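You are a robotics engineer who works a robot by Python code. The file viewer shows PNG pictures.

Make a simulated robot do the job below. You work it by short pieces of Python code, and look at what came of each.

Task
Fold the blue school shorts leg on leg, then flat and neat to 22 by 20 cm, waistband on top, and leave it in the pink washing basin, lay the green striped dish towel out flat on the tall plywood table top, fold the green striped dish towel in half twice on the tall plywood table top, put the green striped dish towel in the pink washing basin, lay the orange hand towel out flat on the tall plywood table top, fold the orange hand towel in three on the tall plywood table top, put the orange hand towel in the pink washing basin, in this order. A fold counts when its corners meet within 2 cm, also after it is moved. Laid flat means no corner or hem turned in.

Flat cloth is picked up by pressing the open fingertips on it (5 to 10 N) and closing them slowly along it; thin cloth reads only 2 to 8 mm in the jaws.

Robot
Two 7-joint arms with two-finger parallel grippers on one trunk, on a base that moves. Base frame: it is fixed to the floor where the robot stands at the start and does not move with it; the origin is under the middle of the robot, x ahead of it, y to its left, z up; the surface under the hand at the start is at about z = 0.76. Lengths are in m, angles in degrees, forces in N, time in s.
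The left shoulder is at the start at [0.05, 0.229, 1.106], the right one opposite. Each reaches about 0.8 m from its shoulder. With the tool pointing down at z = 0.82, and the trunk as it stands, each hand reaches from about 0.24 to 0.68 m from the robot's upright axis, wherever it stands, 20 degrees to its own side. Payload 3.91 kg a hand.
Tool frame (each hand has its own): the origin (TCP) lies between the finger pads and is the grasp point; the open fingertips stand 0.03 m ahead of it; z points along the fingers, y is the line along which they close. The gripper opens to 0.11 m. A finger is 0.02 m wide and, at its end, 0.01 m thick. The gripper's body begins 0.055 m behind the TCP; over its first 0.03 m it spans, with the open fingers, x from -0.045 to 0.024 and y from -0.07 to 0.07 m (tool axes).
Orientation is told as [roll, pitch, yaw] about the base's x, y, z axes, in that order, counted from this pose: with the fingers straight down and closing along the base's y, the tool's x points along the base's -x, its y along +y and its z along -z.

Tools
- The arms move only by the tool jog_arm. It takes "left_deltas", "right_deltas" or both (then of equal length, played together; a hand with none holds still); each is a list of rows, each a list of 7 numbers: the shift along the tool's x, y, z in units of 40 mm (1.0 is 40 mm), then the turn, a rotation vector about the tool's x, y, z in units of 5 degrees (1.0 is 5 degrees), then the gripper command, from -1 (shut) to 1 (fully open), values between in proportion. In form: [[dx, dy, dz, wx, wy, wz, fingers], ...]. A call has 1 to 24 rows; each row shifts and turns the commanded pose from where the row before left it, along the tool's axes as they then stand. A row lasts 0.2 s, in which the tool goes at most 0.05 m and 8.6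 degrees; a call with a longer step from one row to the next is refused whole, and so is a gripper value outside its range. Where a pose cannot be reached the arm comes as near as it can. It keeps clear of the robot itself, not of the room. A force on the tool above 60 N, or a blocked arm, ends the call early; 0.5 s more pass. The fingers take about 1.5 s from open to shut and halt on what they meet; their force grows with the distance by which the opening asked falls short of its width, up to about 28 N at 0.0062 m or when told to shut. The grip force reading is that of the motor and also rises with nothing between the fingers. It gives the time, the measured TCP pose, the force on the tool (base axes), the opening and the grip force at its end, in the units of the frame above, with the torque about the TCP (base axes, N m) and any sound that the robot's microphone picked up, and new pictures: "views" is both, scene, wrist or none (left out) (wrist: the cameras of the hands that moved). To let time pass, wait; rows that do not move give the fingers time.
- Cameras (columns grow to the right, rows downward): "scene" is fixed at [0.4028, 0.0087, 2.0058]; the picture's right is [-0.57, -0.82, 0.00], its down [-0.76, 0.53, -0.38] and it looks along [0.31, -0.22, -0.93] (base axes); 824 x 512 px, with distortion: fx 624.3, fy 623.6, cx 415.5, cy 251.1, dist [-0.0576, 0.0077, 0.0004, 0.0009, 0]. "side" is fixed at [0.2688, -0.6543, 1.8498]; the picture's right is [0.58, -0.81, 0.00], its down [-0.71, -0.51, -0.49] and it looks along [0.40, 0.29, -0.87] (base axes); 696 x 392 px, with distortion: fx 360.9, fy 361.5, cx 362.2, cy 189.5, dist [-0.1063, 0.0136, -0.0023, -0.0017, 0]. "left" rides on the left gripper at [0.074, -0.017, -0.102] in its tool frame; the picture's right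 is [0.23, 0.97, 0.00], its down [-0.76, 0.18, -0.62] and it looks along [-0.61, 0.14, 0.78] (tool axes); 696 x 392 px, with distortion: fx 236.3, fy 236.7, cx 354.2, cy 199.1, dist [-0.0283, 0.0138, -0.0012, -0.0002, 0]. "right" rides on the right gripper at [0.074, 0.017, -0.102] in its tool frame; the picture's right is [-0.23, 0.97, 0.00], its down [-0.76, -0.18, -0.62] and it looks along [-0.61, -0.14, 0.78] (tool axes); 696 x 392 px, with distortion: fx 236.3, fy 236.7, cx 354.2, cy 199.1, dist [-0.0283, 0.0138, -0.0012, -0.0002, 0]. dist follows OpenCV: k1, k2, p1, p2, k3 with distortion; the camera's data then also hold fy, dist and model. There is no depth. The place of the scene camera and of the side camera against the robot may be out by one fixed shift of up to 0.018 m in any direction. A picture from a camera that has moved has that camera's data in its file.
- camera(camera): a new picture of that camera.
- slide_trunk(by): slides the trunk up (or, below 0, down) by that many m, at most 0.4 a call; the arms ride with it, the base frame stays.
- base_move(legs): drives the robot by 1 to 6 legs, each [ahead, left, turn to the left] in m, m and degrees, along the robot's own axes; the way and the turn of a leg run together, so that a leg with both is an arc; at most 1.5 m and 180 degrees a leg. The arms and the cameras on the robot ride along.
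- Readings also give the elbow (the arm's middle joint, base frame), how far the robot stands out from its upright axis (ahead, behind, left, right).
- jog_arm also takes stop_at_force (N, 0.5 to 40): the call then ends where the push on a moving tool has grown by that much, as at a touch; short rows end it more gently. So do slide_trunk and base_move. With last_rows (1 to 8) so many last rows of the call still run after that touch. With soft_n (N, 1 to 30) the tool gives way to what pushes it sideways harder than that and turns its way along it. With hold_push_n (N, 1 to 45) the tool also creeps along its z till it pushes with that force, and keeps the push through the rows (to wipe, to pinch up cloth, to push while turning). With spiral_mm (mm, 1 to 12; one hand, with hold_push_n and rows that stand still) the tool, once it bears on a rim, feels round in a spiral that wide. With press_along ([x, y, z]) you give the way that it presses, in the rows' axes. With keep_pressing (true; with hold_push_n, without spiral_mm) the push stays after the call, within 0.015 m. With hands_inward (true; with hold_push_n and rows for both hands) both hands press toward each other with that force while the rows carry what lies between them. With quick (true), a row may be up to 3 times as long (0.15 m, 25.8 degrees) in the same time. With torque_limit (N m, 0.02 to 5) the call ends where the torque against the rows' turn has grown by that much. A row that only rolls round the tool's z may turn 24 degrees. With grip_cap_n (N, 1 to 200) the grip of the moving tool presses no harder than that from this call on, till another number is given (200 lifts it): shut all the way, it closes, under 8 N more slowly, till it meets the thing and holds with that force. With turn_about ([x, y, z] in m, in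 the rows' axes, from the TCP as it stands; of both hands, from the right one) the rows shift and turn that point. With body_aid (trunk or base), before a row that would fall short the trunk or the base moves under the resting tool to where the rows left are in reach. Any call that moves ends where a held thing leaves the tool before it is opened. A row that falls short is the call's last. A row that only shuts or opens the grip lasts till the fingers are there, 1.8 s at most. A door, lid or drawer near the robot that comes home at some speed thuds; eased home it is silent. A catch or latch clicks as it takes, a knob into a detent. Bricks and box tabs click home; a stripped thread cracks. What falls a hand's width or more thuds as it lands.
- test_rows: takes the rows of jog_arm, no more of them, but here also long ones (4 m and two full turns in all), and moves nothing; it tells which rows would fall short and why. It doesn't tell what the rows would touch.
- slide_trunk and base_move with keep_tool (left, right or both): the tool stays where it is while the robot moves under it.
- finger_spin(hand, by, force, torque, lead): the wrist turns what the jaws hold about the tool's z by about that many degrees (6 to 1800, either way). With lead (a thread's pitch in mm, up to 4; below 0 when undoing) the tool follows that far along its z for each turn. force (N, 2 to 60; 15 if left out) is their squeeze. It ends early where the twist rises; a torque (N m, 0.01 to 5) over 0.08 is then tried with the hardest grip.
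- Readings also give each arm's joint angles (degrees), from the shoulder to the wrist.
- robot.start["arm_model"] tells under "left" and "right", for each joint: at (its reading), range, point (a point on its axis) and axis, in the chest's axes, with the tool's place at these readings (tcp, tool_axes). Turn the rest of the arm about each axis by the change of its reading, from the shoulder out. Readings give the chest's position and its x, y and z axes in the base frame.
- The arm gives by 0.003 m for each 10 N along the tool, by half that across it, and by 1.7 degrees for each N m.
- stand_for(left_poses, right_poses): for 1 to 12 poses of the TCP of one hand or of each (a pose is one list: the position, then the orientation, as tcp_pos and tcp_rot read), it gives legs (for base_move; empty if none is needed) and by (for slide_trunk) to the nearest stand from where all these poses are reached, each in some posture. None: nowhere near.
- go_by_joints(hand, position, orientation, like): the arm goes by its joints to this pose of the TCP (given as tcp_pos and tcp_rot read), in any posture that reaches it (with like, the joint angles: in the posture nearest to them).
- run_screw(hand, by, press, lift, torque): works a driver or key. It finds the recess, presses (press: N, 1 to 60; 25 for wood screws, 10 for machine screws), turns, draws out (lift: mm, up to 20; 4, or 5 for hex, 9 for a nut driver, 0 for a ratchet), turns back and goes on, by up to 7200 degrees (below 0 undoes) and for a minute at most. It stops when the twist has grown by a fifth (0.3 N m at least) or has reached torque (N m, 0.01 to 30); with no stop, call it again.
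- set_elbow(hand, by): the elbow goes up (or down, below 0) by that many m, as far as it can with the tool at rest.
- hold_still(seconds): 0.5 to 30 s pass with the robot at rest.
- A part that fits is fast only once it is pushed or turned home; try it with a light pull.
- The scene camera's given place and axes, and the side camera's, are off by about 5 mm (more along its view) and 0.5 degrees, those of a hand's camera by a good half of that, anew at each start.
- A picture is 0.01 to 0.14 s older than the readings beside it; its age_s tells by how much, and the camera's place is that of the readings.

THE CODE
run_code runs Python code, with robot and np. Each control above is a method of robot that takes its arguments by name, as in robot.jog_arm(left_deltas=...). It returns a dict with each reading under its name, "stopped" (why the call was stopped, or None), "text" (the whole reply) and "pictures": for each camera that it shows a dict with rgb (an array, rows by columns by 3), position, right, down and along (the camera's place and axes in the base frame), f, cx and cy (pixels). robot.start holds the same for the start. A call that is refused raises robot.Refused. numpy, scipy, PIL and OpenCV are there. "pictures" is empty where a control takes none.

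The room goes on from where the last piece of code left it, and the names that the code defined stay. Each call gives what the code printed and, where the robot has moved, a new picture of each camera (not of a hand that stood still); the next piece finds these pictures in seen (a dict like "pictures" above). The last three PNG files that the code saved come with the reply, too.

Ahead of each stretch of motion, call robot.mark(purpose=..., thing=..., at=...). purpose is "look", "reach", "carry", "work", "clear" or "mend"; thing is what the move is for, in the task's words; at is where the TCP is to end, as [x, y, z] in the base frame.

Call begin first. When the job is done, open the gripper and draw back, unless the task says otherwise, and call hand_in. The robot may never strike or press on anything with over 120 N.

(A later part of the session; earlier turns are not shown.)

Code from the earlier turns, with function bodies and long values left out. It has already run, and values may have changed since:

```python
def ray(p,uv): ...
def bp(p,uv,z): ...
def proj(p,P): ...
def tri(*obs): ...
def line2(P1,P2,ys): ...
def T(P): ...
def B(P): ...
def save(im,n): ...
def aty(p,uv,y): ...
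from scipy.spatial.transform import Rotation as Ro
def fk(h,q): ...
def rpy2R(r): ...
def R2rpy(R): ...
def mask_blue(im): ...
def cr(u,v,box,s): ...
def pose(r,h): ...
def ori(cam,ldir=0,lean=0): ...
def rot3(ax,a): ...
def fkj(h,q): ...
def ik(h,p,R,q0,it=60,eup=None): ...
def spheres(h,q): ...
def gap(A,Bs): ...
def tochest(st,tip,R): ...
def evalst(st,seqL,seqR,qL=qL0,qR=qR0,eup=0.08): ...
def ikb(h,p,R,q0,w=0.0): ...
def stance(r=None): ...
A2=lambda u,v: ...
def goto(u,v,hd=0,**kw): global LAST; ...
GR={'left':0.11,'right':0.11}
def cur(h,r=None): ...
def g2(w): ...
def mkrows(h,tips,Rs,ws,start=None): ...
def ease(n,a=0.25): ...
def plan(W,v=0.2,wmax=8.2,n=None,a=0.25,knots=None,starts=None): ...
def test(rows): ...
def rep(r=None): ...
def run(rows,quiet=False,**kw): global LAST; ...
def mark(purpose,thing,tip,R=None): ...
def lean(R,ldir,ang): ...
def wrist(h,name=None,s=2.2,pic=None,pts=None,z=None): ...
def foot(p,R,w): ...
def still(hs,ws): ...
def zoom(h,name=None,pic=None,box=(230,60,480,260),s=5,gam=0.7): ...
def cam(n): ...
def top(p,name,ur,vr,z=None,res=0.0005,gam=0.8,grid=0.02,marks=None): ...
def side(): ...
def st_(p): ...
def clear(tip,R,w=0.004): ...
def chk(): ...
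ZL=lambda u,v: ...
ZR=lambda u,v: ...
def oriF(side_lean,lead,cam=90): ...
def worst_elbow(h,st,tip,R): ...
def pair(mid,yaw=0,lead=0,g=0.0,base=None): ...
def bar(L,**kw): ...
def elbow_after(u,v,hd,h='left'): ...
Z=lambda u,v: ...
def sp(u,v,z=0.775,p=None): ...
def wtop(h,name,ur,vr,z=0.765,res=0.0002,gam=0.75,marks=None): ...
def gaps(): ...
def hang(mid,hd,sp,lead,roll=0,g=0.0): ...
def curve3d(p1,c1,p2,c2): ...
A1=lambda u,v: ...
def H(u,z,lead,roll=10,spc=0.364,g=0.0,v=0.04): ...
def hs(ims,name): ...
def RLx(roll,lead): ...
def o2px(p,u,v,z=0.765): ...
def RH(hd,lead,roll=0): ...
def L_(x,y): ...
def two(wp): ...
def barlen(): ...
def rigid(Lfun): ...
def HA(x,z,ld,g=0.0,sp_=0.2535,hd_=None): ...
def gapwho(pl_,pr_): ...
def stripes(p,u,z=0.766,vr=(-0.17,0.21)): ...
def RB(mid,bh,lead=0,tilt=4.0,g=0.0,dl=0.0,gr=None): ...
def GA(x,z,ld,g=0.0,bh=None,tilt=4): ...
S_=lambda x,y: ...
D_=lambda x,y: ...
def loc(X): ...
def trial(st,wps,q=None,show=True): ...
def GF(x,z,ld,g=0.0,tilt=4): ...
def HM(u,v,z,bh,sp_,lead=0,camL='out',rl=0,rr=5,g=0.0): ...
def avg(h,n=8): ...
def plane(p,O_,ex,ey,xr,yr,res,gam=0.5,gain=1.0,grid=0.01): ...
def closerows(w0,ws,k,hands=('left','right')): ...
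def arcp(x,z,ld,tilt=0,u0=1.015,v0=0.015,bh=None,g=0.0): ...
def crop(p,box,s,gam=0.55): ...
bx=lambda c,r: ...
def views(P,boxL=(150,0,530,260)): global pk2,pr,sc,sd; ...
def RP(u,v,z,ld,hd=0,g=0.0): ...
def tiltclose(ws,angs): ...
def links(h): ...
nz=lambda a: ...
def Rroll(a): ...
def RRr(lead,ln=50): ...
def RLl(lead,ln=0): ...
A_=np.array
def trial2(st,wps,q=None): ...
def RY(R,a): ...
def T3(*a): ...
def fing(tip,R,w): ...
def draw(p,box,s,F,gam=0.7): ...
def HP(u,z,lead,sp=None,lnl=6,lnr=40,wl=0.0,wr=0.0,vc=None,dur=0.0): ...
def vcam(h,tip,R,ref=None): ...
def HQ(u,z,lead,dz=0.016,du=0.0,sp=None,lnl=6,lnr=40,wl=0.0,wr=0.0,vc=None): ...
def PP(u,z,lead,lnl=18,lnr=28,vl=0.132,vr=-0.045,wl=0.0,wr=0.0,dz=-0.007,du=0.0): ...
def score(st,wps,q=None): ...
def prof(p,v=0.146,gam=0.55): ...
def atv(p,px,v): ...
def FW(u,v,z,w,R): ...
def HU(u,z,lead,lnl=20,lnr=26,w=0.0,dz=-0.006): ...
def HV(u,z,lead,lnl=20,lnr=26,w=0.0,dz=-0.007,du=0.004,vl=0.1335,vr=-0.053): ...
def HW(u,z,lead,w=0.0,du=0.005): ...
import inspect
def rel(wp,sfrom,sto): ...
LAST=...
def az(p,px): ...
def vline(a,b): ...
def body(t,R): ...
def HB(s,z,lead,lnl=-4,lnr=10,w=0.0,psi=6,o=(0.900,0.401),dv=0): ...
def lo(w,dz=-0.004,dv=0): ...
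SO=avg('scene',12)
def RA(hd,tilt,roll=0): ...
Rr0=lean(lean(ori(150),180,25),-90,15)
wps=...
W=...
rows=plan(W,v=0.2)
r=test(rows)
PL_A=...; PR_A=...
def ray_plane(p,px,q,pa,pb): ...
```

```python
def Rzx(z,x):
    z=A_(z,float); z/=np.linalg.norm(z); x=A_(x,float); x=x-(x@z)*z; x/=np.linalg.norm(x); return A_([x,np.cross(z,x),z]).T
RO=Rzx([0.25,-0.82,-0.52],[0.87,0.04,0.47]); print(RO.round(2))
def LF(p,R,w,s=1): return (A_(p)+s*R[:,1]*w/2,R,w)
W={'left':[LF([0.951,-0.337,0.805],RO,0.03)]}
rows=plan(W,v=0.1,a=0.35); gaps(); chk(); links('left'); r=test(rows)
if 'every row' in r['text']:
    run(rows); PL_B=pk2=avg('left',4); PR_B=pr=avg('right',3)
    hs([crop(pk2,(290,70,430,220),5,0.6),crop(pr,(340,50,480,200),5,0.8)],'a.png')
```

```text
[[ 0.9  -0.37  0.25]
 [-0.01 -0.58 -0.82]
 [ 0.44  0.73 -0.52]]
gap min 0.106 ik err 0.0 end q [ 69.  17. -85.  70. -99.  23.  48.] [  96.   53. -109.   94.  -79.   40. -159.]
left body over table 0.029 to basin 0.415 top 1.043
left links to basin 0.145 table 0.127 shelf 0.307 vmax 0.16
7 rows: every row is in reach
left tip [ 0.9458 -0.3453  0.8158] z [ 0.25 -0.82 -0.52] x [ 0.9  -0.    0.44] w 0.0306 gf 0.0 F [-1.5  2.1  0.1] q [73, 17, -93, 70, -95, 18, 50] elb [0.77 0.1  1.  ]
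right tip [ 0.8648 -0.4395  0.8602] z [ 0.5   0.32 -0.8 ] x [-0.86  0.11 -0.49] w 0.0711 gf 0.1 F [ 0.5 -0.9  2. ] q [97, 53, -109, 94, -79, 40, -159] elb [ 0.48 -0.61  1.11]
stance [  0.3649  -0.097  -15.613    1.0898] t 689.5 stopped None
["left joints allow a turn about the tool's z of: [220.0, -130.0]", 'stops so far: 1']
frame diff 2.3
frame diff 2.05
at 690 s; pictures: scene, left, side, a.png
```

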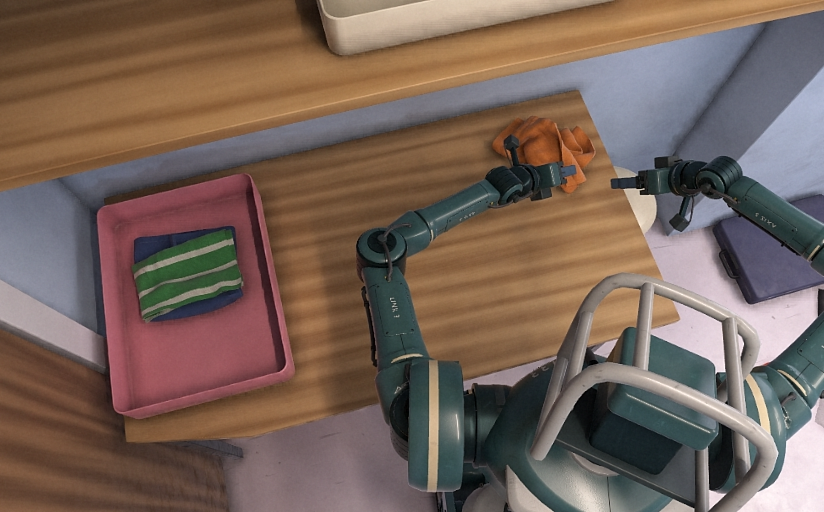

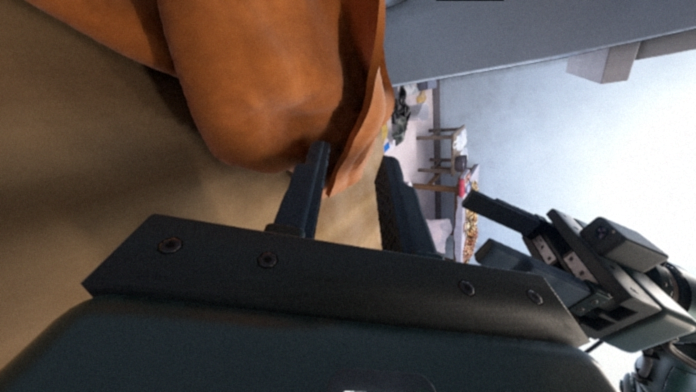

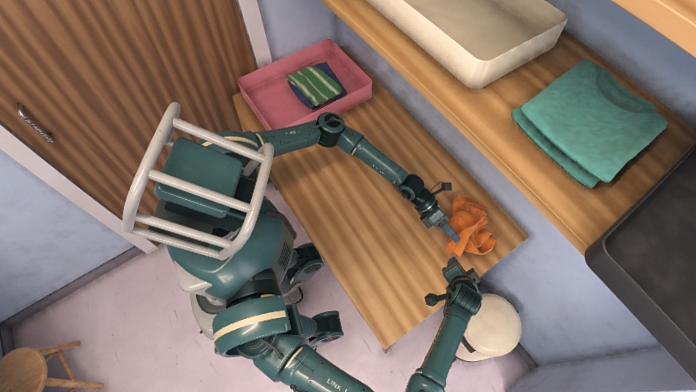

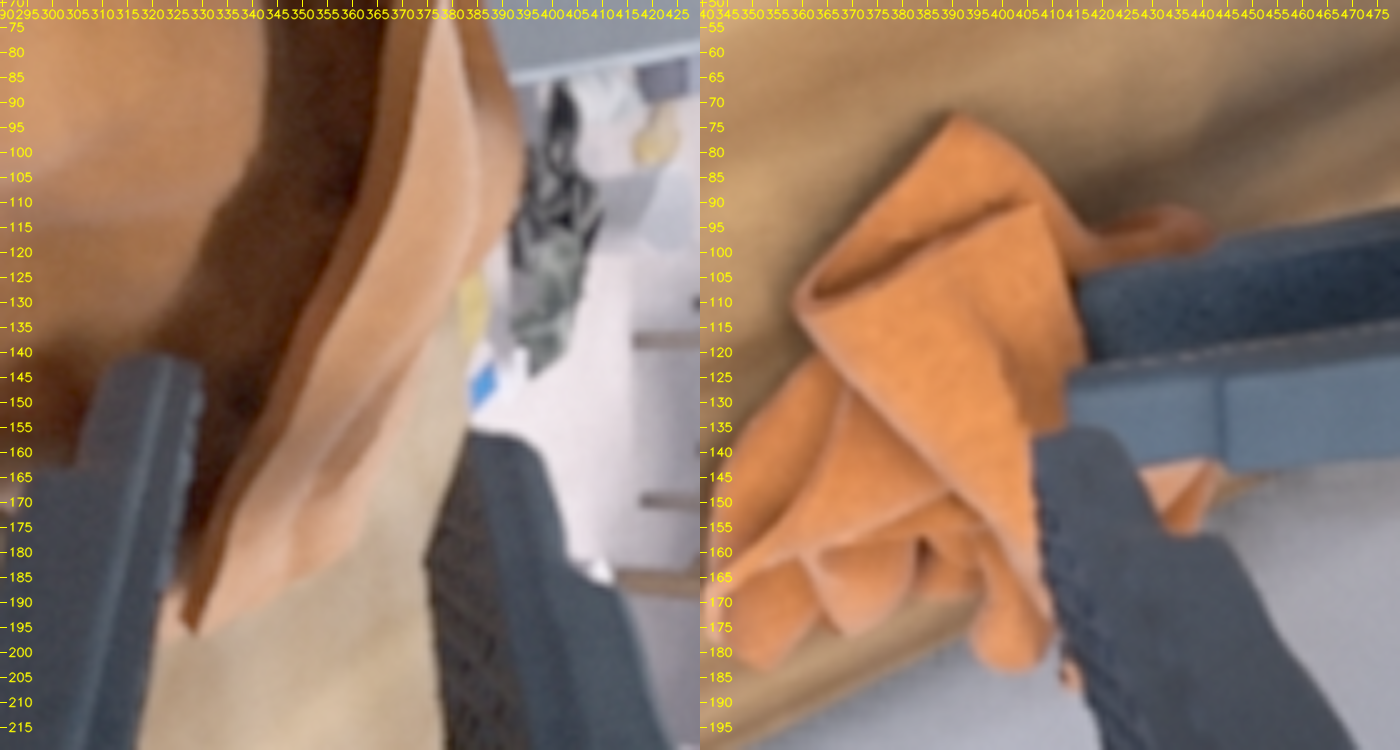

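```python
W={'left':[LF([0.952,-0.351,0.7985],RO,0.028),LF([0.942,-0.364,0.793],RO,0.022)]}
rows=plan(W,v=0.035,a=0.2); r=test(rows)
if 'every row' in r['text']:
    run(rows,stop_at_force=5); PL_B=pk2=avg('left',4); PR_B=pr=avg('right',3)
    hs([crop(pk2,(290,90,430,240),5,0.6),crop(pr,(340,50,480,200),5,0.8)],'a.png')
```

```text
5 rows: every row is in reach
left tip [ 0.9381 -0.3696  0.8013] z [ 0.25 -0.82 -0.52] x [ 0.9  -0.01  0.44] w 0.0238 gf 0.1 F [-0.7  2.1  0.6] q [72, 12, -93, 65, -95, 18, 49] elb [0.77 0.08 0.99]
right tip [ 0.8648 -0.4396  0.86  ] z [ 0.5   0.32 -0.81] x [-0.86  0.11 -0.49] w 0.0711 gf 0.1 F [ 0.6 -0.8  1.9] q [97, 53, -109, 94, -79, 40, -159] elb [ 0.48 -0.61  1.11]
stance [  0.3649  -0.097  -15.613    1.0898] t 691.2 stopped None
["left joints allow a turn about the tool's z of: [220.0, -160.0]", 'stops so far: 1']
frame diff 6.94
frame diff 8.65
at 691 s; pictures: scene, left, side, a.png
```

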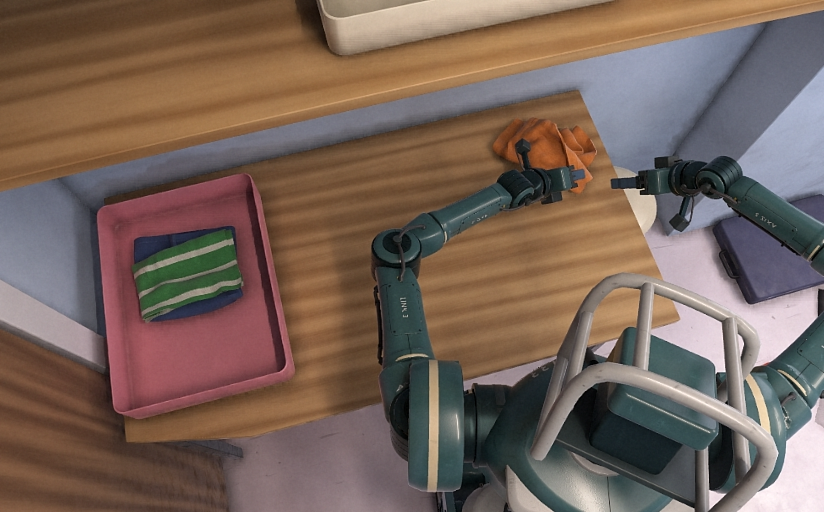

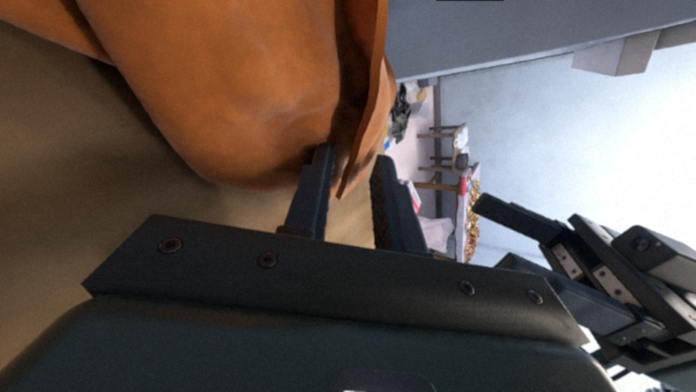

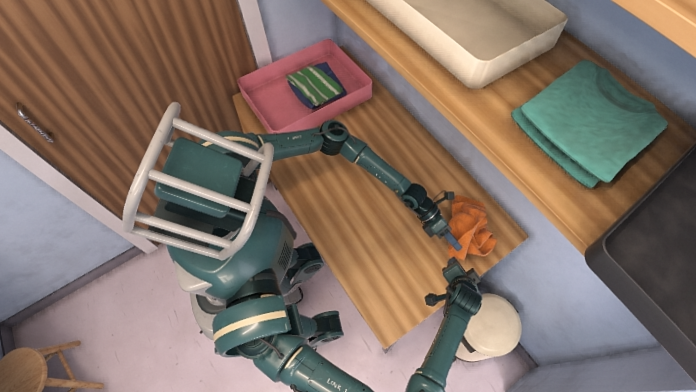

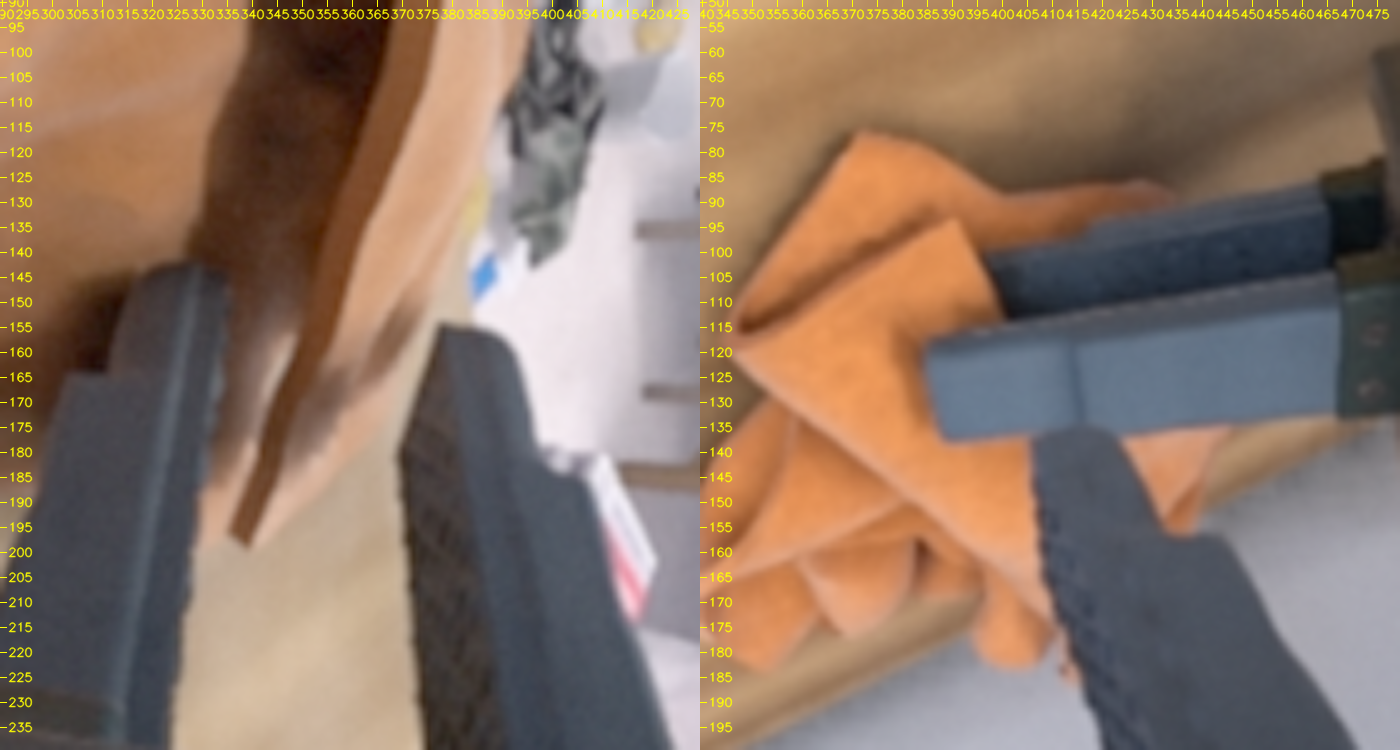

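```python
t,R=cur('left')
X,e=tri((PL_B,(337.5,198)),(PR_B,(390.5,93))); print(T(X),e,(R.T@(T(X)-t)*1000).round(1))
for px in ((345,175),(351,155),(357,135),(368,105)):
    P=ray_plane(PL_B,px,PR_B,(390.5,93),(400,112)); print(P.round(4),(R.T@(P-t)*1000).round(1))
F=fing(t,R,0.0238)
hs([draw(pk2,(290,90,430,240),5,F,0.6),draw(pr,(340,50,480,200),5,F,0.8)],'a.png')
```

```text
[ 0.9117 -0.3685  0.7829] [0.0004, 0.0004] [-31.8  -4.3   2.1]
[ 0.9316 -0.3637  0.7974] [-7.6 -3.8 -4.4]
[ 0.9459 -0.36    0.8076] [ 9.8 -3.7 -9.2]
[ 0.9578 -0.357   0.8161] [ 24.1  -3.6 -13.2]
[ 0.9722 -0.3535  0.8275] [ 42.   -2.6 -18.4]
at 691 s; pictures: a.png
```

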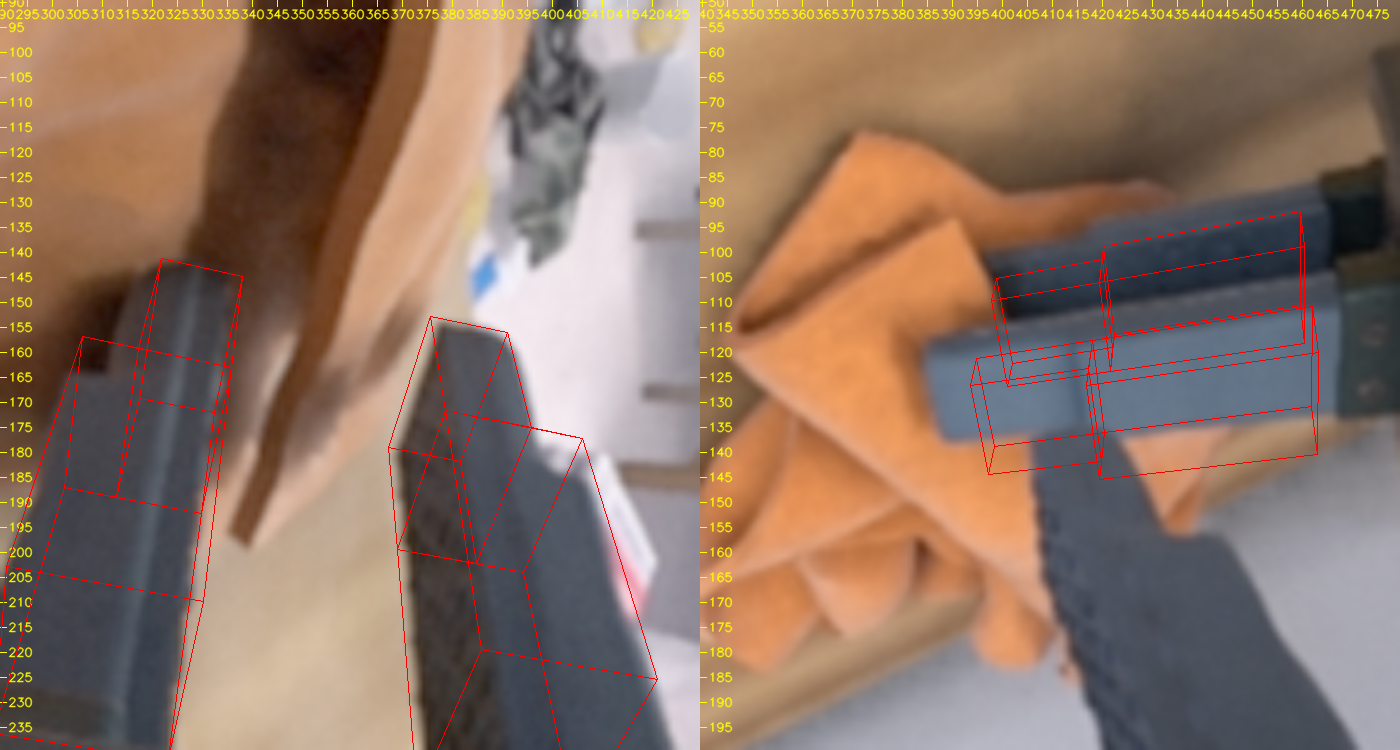

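```python
X,e=tri((PL_B,(337.5,198)),(PR_B,(399.5,99))); print(T(X),e,(R.T@(T(X)-t)*1000).round(1))
for px in ((345,175),(351,155)):
    P=ray_plane(PL_B,px,PR_B,(399.5,99),(409,118)); print(P.round(4),(R.T@(P-t)*1000).round(1))
low=t-R[:,1]*0.012
W={'left':[LF(low+R@A_([-0.003,0.007,0.001]),RO,0.022),LF(low+R@A_([-0.009,0.013,0.012]),RO,0.018)]}
print(W['left'][-1][0]-RO[:,1]*0.009)
rows=plan(W,v=0.03,a=0.2); r=test(rows)
if 'every row' in r['text']:
    run(rows,stop_at_force=5); PL_B=pk2=avg('left',4); PR_B=pr=avg('right',3)
    hs([crop(pk2,(290,90,430,240),5,0.6),crop(pr,(330,50,470,200),5,0.8)],'a.png')
```

```text
[ 0.9162 -0.3619  0.7897] [0.0011, 0.0011] [-24.8  -4.8  -5.7]
[ 0.934  -0.358   0.8022] [ -3.4  -4.5 -11. ]
[ 0.9477 -0.3543  0.8121] [ 13.2  -4.4 -15.8]
[ 0.9326 -0.3799  0.7918]
4 rows: every row is in reach
left tip [ 0.9282 -0.3856  0.7982] z [ 0.25 -0.82 -0.52] x [ 0.9  -0.01  0.44] w 0.0177 gf 0.0 F [-0.7  1.8  0.6] q [72, 10, -96, 64, -100, 16, 56] elb [0.77 0.06 1.  ]
right tip [ 0.8647 -0.4397  0.8598] z [ 0.5   0.32 -0.81] x [-0.86  0.11 -0.49] w 0.0711 gf 0.0 F [ 0.8 -0.8  2.1] q [97, 53, -109, 94, -79, 40, -159] elb [ 0.48 -0.61  1.11]
stance [  0.365   -0.0972 -15.613    1.091 ] t 692.5 stopped None
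["left joints allow a turn about the tool's z of: [230.0, -160.0]", 'stops so far: 1']
frame diff 2.34
frame diff 3.02
at 693 s; pictures: scene, left, side, a.png
```

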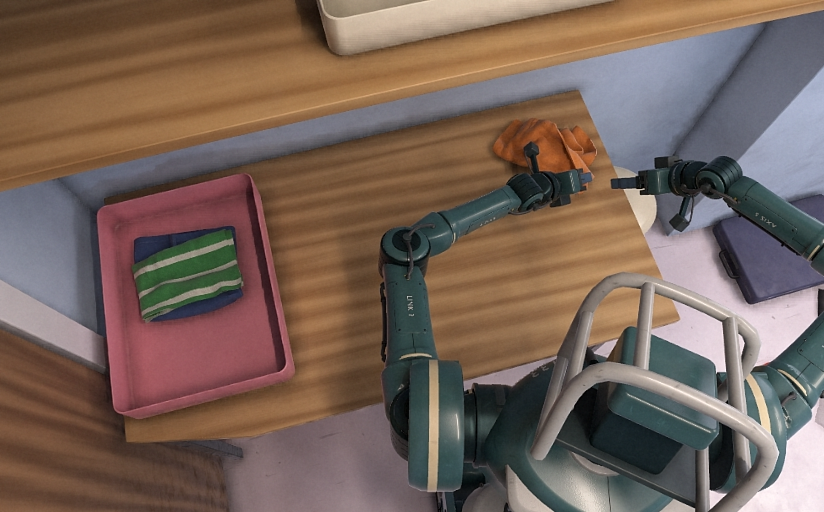

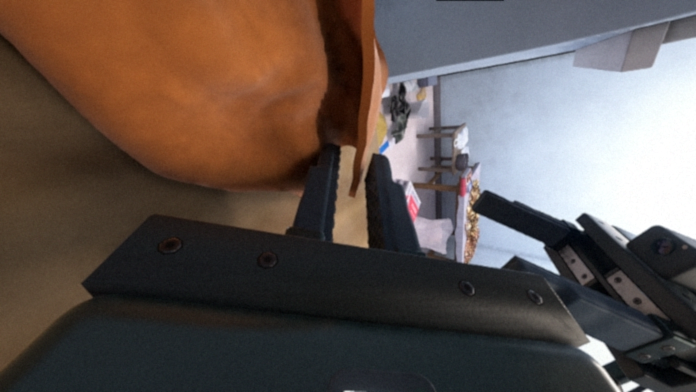

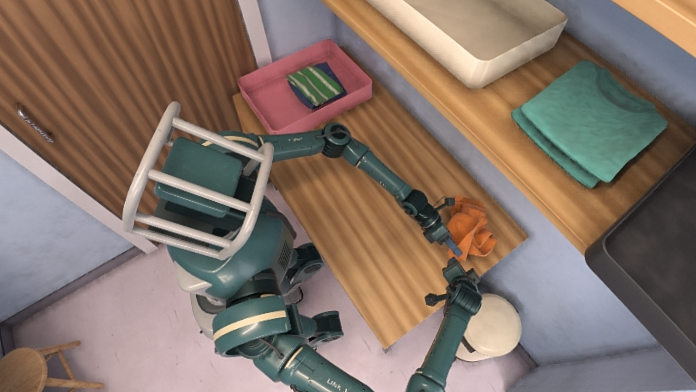

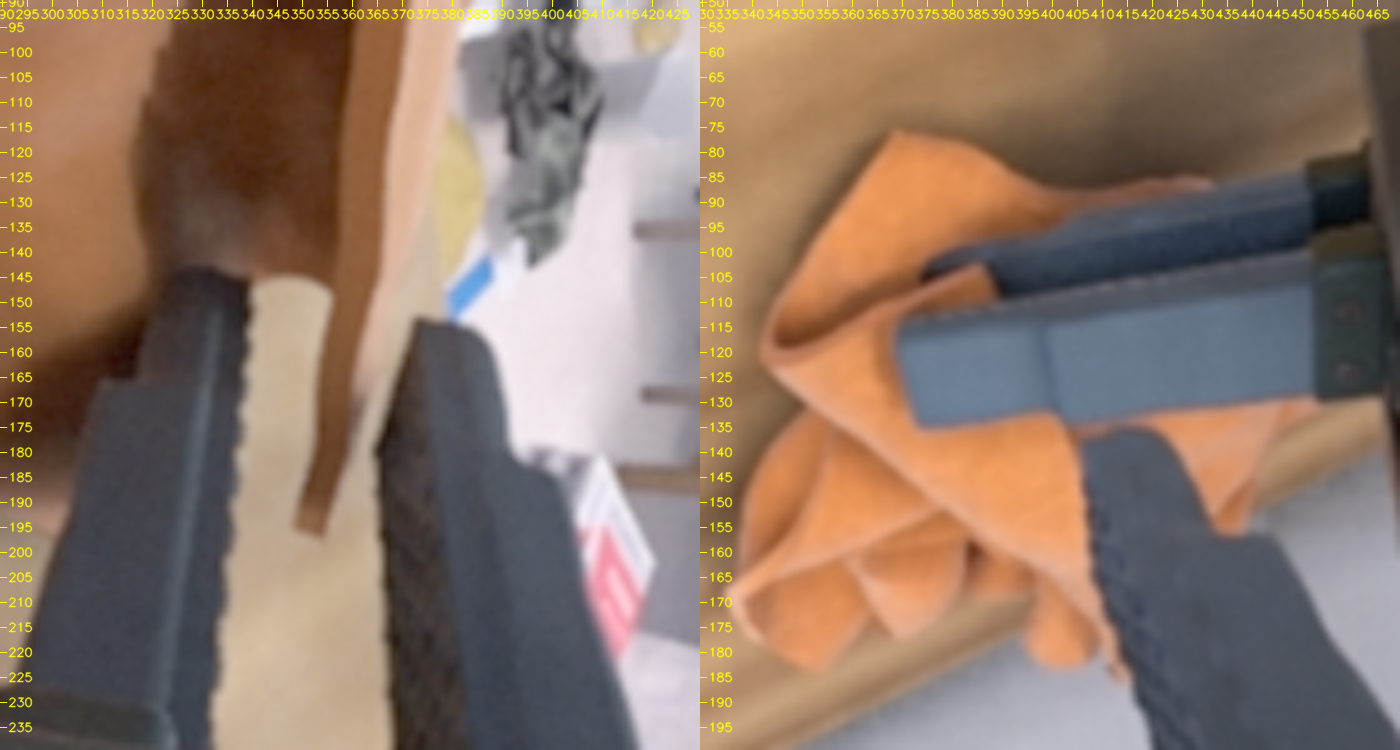

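```python
t,R=cur('left')
rows=plan({'left':[(t+R@A_([0,0.002,0.003]),RO,0.0)]},n=4,a=0); run(rows,quiet=True); run(still(['left'],[0.0,0.0]))
PL_B=pk2=avg('left',3); PR_B=pr=avg('right',2)
hs([crop(pk2,(290,90,430,240),5,0.6),crop(pr,(330,50,470,200),5,0.8)],'a.png')
def RLi(lead,ln=0): return lean(lean(ori(-90),90,ln),180,lead)
W={'left':[(A_([0.925,-0.37,0.87]),Rzx([0.25,-0.7,-0.67],[0.9,-0.1,0.4]),0.0),(A_([0.89,-0.29,1.0]),RY(RLi(15,25),45),0.0),(A_([0.86,-0.19,1.09]),RY(RLi(25,15),10),0.0)],
   'right':[(A_([0.85,-0.47,0.88]),lean(lean(ori(170),180,27),-90,27),0.06),(A_([0.83,-0.47,0.92]),lean(lean(ori(130),180,18),-90,42),0.05),(A_([0.82,-0.44,0.95]),RY(RRr(5,60),-10),0.045)]}
rows=plan(W,v=0.18); gaps(); chk(); links('left'); r=test(rows)
```

```text
left tip [ 0.9287 -0.3886  0.7983] z [ 0.25 -0.82 -0.52] x [ 0.9  -0.01  0.44] w 0.0041 gf 3.2 F [-1.  2.  0.] q [72, 9, -96, 63, -99, 16, 55] elb [0.77 0.06 0.99]
right tip [ 0.8648 -0.4396  0.8599] z [ 0.5   0.32 -0.81] x [-0.86  0.11 -0.49] w 0.0711 gf 0.1 F [ 0.9 -1.   2.2] q [97, 53, -109, 94, -79, 40, -159] elb [ 0.48 -0.61  1.11]
stance [  0.365  -0.097 -15.613   1.091] t 694.1 stopped None
["left joints allow a turn about the tool's z of: [230.0, -160.0]", 'stops so far: 1']
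frame diff 4.86
frame diff 3.1
gap min 0.072 ik err 0.0 end q [123.  24. -95.  98. -86.  83.   6.] [  96.   53. -105.   71.  -22.   73.  -97.]
left body over table 0.023 to basin 0.468 top 1.339
right body over table 0.135 to basin 0.715 top 1.136
left links to basin 0.244 table 0.123 shelf 0.053 vmax 0.15
18 rows: every row is in reach
at 694 s; pictures: scene, left, side, a.png
```

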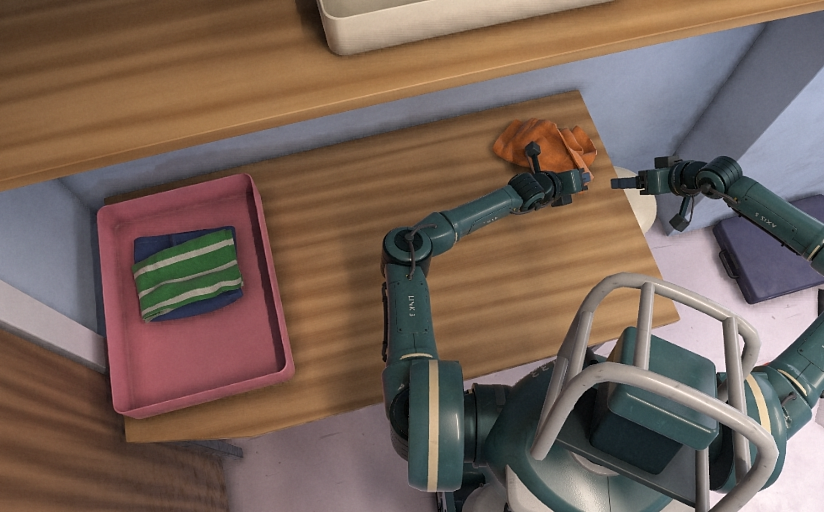

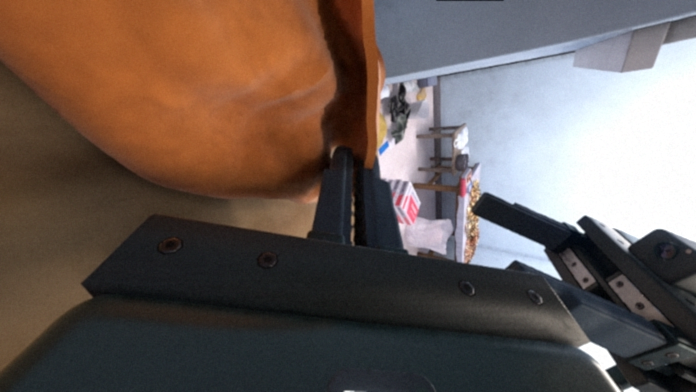

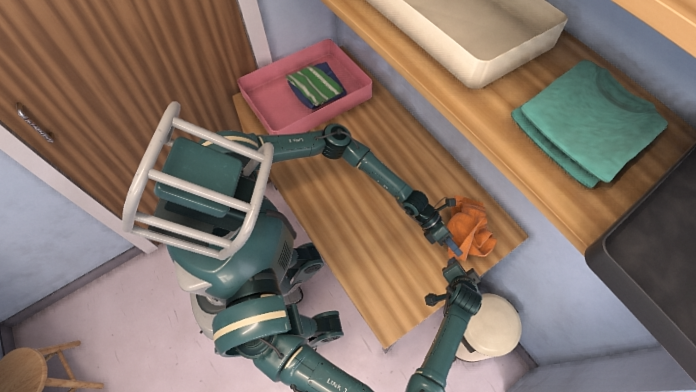

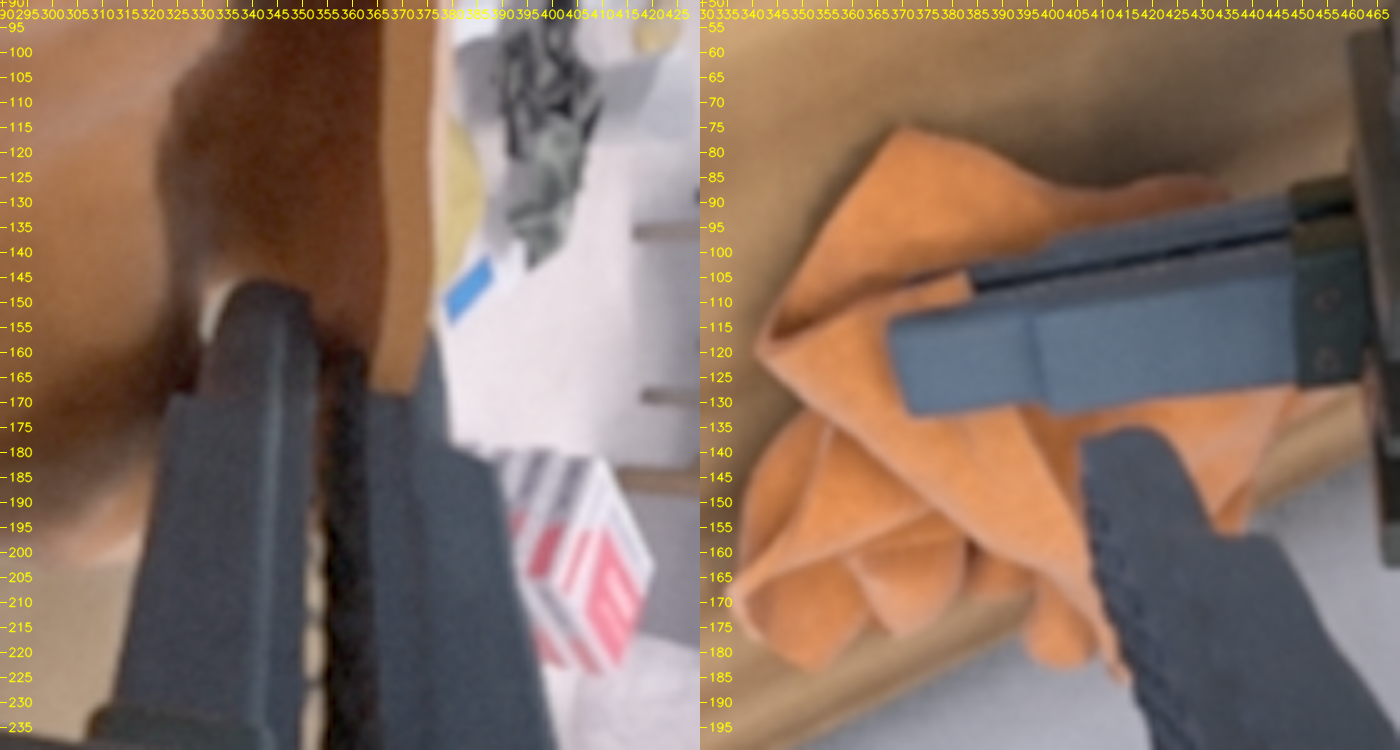

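```python
run(still(['left'],[0.0,0.0]),quiet=True); print(LAST['left_width'],LAST['left_finger_force'])
W['left'][-1]=(A_([0.85,-0.19,1.08]),RY(RLi(25,15),10),0.0)
rows=plan(W,v=0.18); r=test(rows)
if LAST['left_finger_force']>15 and 'every row' in r['text']:
    mark('carry','orange hand towel',W['left'][-1][0],W['left'][-1][1]); run(rows)
```

```text
0.0041 3.2
18 rows: every row is in reach
at 695 s; pictures: scene, side
```

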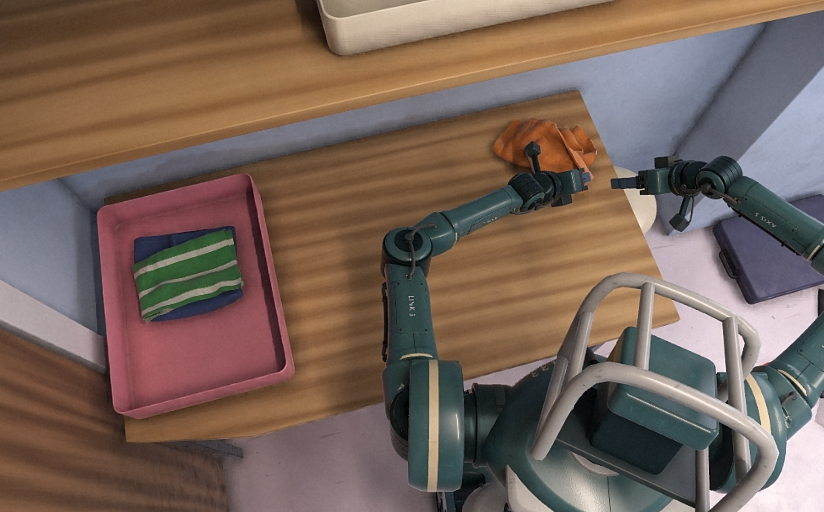

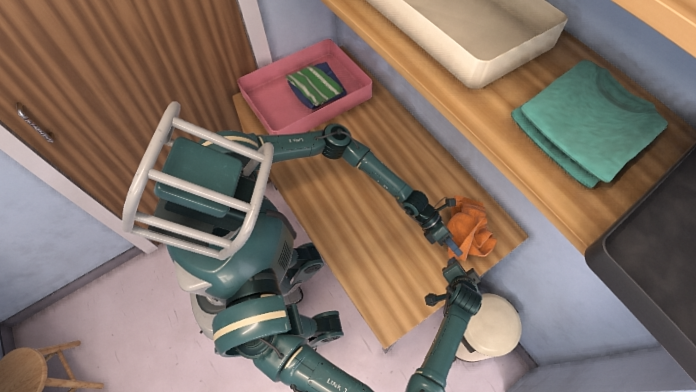

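```python
print(LAST['text']); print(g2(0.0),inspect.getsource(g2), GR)
```

```text
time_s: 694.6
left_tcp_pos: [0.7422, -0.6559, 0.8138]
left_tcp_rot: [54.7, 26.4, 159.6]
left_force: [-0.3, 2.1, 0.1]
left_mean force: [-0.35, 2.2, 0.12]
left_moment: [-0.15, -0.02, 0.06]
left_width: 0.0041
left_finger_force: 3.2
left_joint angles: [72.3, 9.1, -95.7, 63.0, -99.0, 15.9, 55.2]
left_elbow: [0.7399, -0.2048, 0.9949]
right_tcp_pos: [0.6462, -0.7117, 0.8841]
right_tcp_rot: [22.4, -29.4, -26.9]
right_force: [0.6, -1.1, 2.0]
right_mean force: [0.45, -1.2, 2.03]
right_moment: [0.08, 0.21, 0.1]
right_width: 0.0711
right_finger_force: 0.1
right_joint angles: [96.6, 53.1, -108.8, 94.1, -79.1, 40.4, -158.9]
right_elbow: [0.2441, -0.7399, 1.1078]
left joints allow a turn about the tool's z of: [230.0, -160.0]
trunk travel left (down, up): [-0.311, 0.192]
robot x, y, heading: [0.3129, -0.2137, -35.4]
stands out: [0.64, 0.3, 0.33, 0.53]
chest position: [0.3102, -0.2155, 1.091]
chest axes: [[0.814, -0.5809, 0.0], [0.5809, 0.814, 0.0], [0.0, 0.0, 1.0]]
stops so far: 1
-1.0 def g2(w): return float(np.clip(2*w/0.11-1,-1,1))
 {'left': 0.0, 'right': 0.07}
at 695 s; pictures: none, as the robot has not moved
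```

```python
run({'left':[[0,0,0,0,0,0,-1]]},quiet=True,grip_cap_n=200); print(LAST['left_width'],LAST['left_finger_force'],LAST['time_s'])
```

```text
0.0041 3.2 694.9
at 695 s; pictures: scene, side
```

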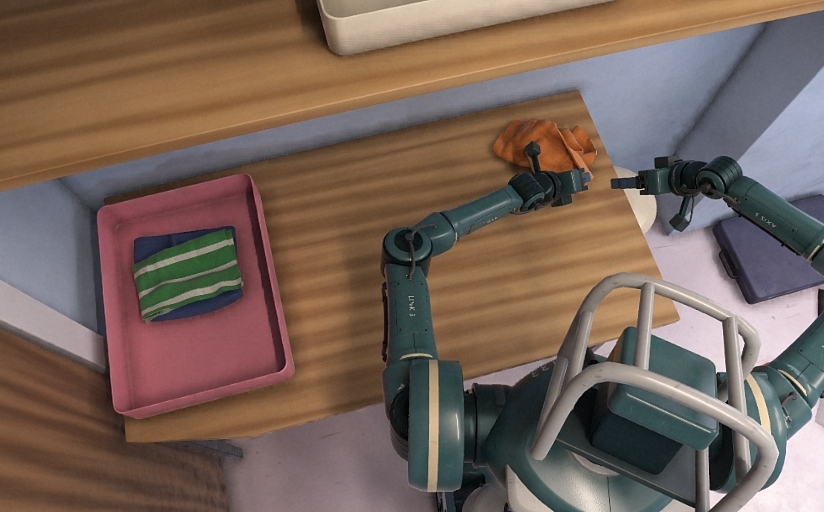

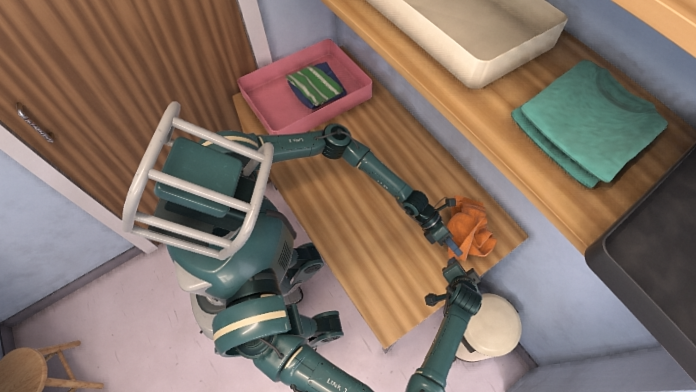

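```python
run(still(['left'],[0.011,0.0,0.0]),quiet=True); print(LAST['left_width'],LAST['left_finger_force'],LAST['time_s'])
PL_B=pk2=avg('left',2); PR_B=pr=avg('right',2)
hs([crop(pk2,(290,90,430,240),5,0.6),crop(pr,(330,50,470,200),5,0.8)],'a.png')
```

```text
0.0037 4.5 700.7
frame diff 13.11
frame diff 5.72
at 701 s; pictures: scene, side, a.png
```

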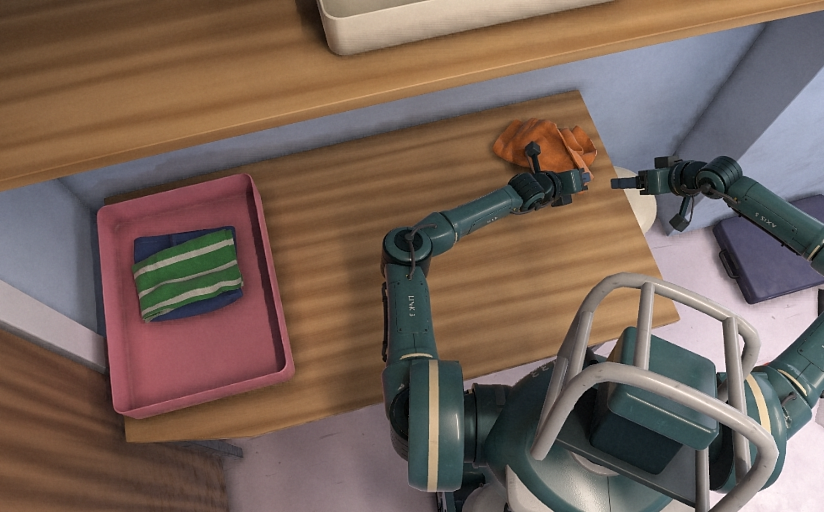

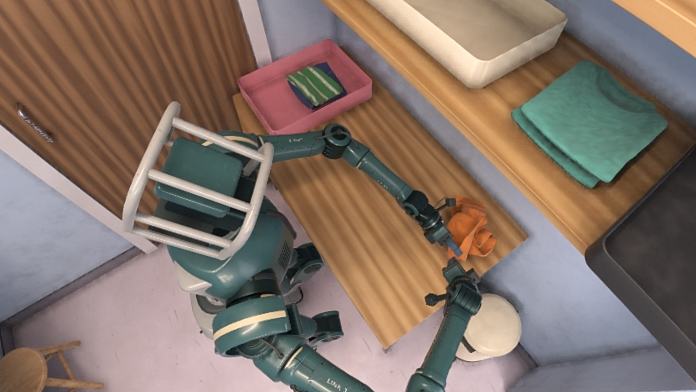

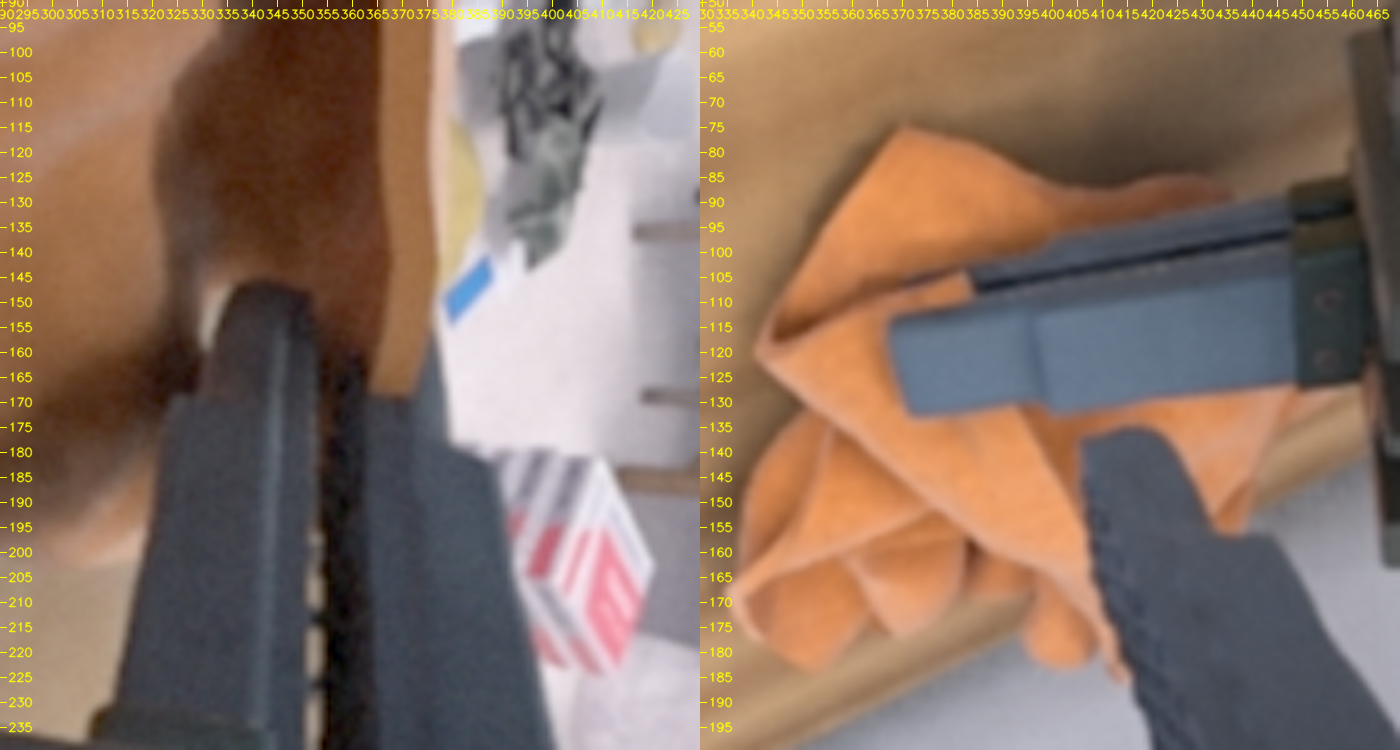

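```python
print(LAST['text'][-300:])
rows=plan(W,v=0.18); r=test(rows)
if 'every row' in r['text']:
    mark('carry','orange hand towel',W['left'][-1][0],W['left'][-1][1]); run(rows)
```

```text
n about the tool's z of: [230.0, -160.0]
trunk travel left (down, up): [-0.311, 0.192]
robot x, y, heading: [0.3129, -0.2137, -35.4]
stands out: [0.64, 0.3, 0.33, 0.53]
chest position: [0.3102, -0.2155, 1.091]
chest axes: [[0.814, -0.5809, 0.0], [0.5809, 0.814, 0.0], [0.0, 0.0, 1.0]]
stops so far: 1
18 rows: every row is in reach
left tip [ 0.8497 -0.1909  1.0809] z [ 0.45 -0.18 -0.87] x [ 0.06 -0.97  0.23] w 0.0037 gf 4.6 F [ 0.   2.2 -0.6] q [123, 24, -95, 100, -86, 83, 9] elb [0.74 0.15 1.25]
right tip [ 0.8193 -0.4404  0.9501] z [ 0.19  0.85 -0.5 ] x [0.01 0.51 0.86] w 0.0449 gf 0.0 F [ 1.2 -0.6  1.8] q [96, 54, -106, 72, -22, 73, -97] elb [ 0.48 -0.61  1.11]
stance [  0.3651  -0.0971 -15.613    1.0907] t 704.7 stopped None
["left joints allow a turn about the tool's z of: [180.0, -160.0]", "right joints allow a turn about the tool's z of: [280.0, -80.0]", 'stops so far: 1']
at 705 s; pictures: scene, right, left, side
```

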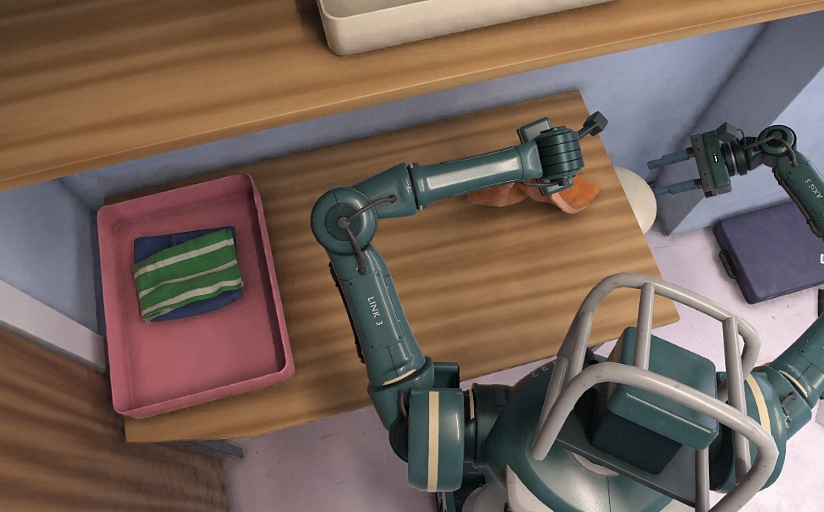

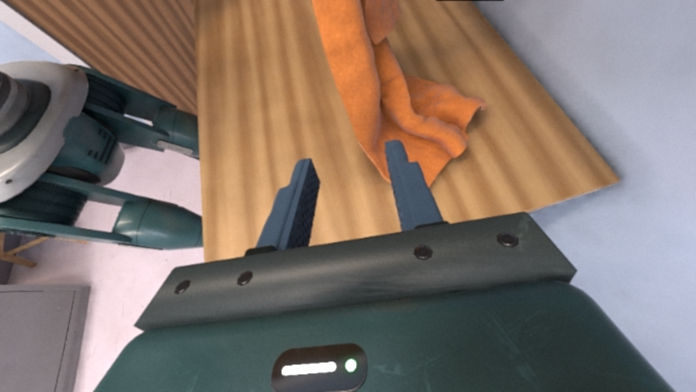

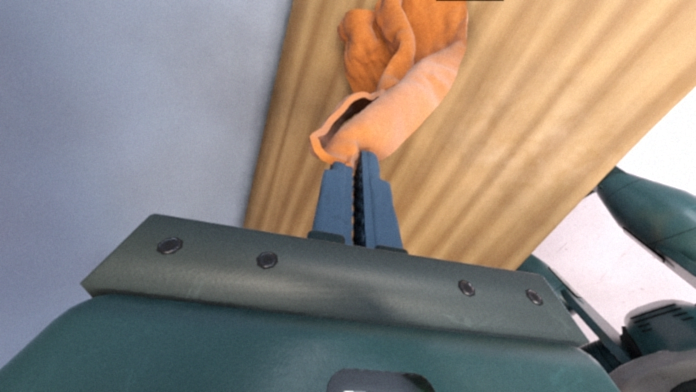

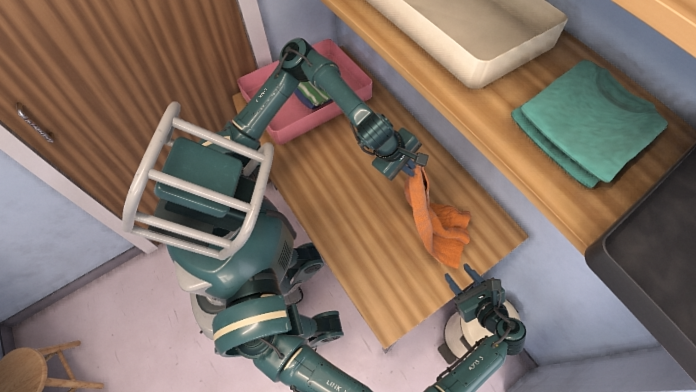

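```python
mark('carry','orange hand towel',[0.69,-0.01,1.26],RY(RLi(25,15),25))
goto(0.20,-0.05,0); LAST=robot.slide_trunk(by=0.18); LAST=robot.hold_still(seconds=1.0); rep()
sd=avg('side',4); sc=avg('scene',3); pr=cam('right'); pk2=avg('left',3)
save(crop(sd,(290,100,430,260),6,0.8),'a.png')
```

```text
base [-0.17   0.024] 15.6 -> [ 0.1997 -0.0494  0.0716  1.0908] None
left tip [ 0.6917 -0.0086  1.2607] z [ 0.48 -0.05 -0.88] x [ 0.32 -0.92  0.23] w 0.0037 gf 4.4 F [-0.5  2.2 -0.6] q [123, 24, -95, 100, -86, 83, 9] elb [0.49 0.29 1.43]
right tip [ 0.7305 -0.2568  1.13  ] z [-0.04  0.87 -0.5 ] x [-0.13  0.49  0.86] w 0.0449 gf 0.1 F [ 1.  -0.5  1.2] q [96, 53, -106, 71, -22, 73, -97] elb [ 0.45 -0.52  1.28]
stance [ 0.1995 -0.0493  0.0843  1.27  ] t 711.5 stopped None
['stops so far: 1']
frame diff 0.91
frame diff 1.72
frame diff 12.14
at 715 s; pictures: scene, right, left, side, a.png
```

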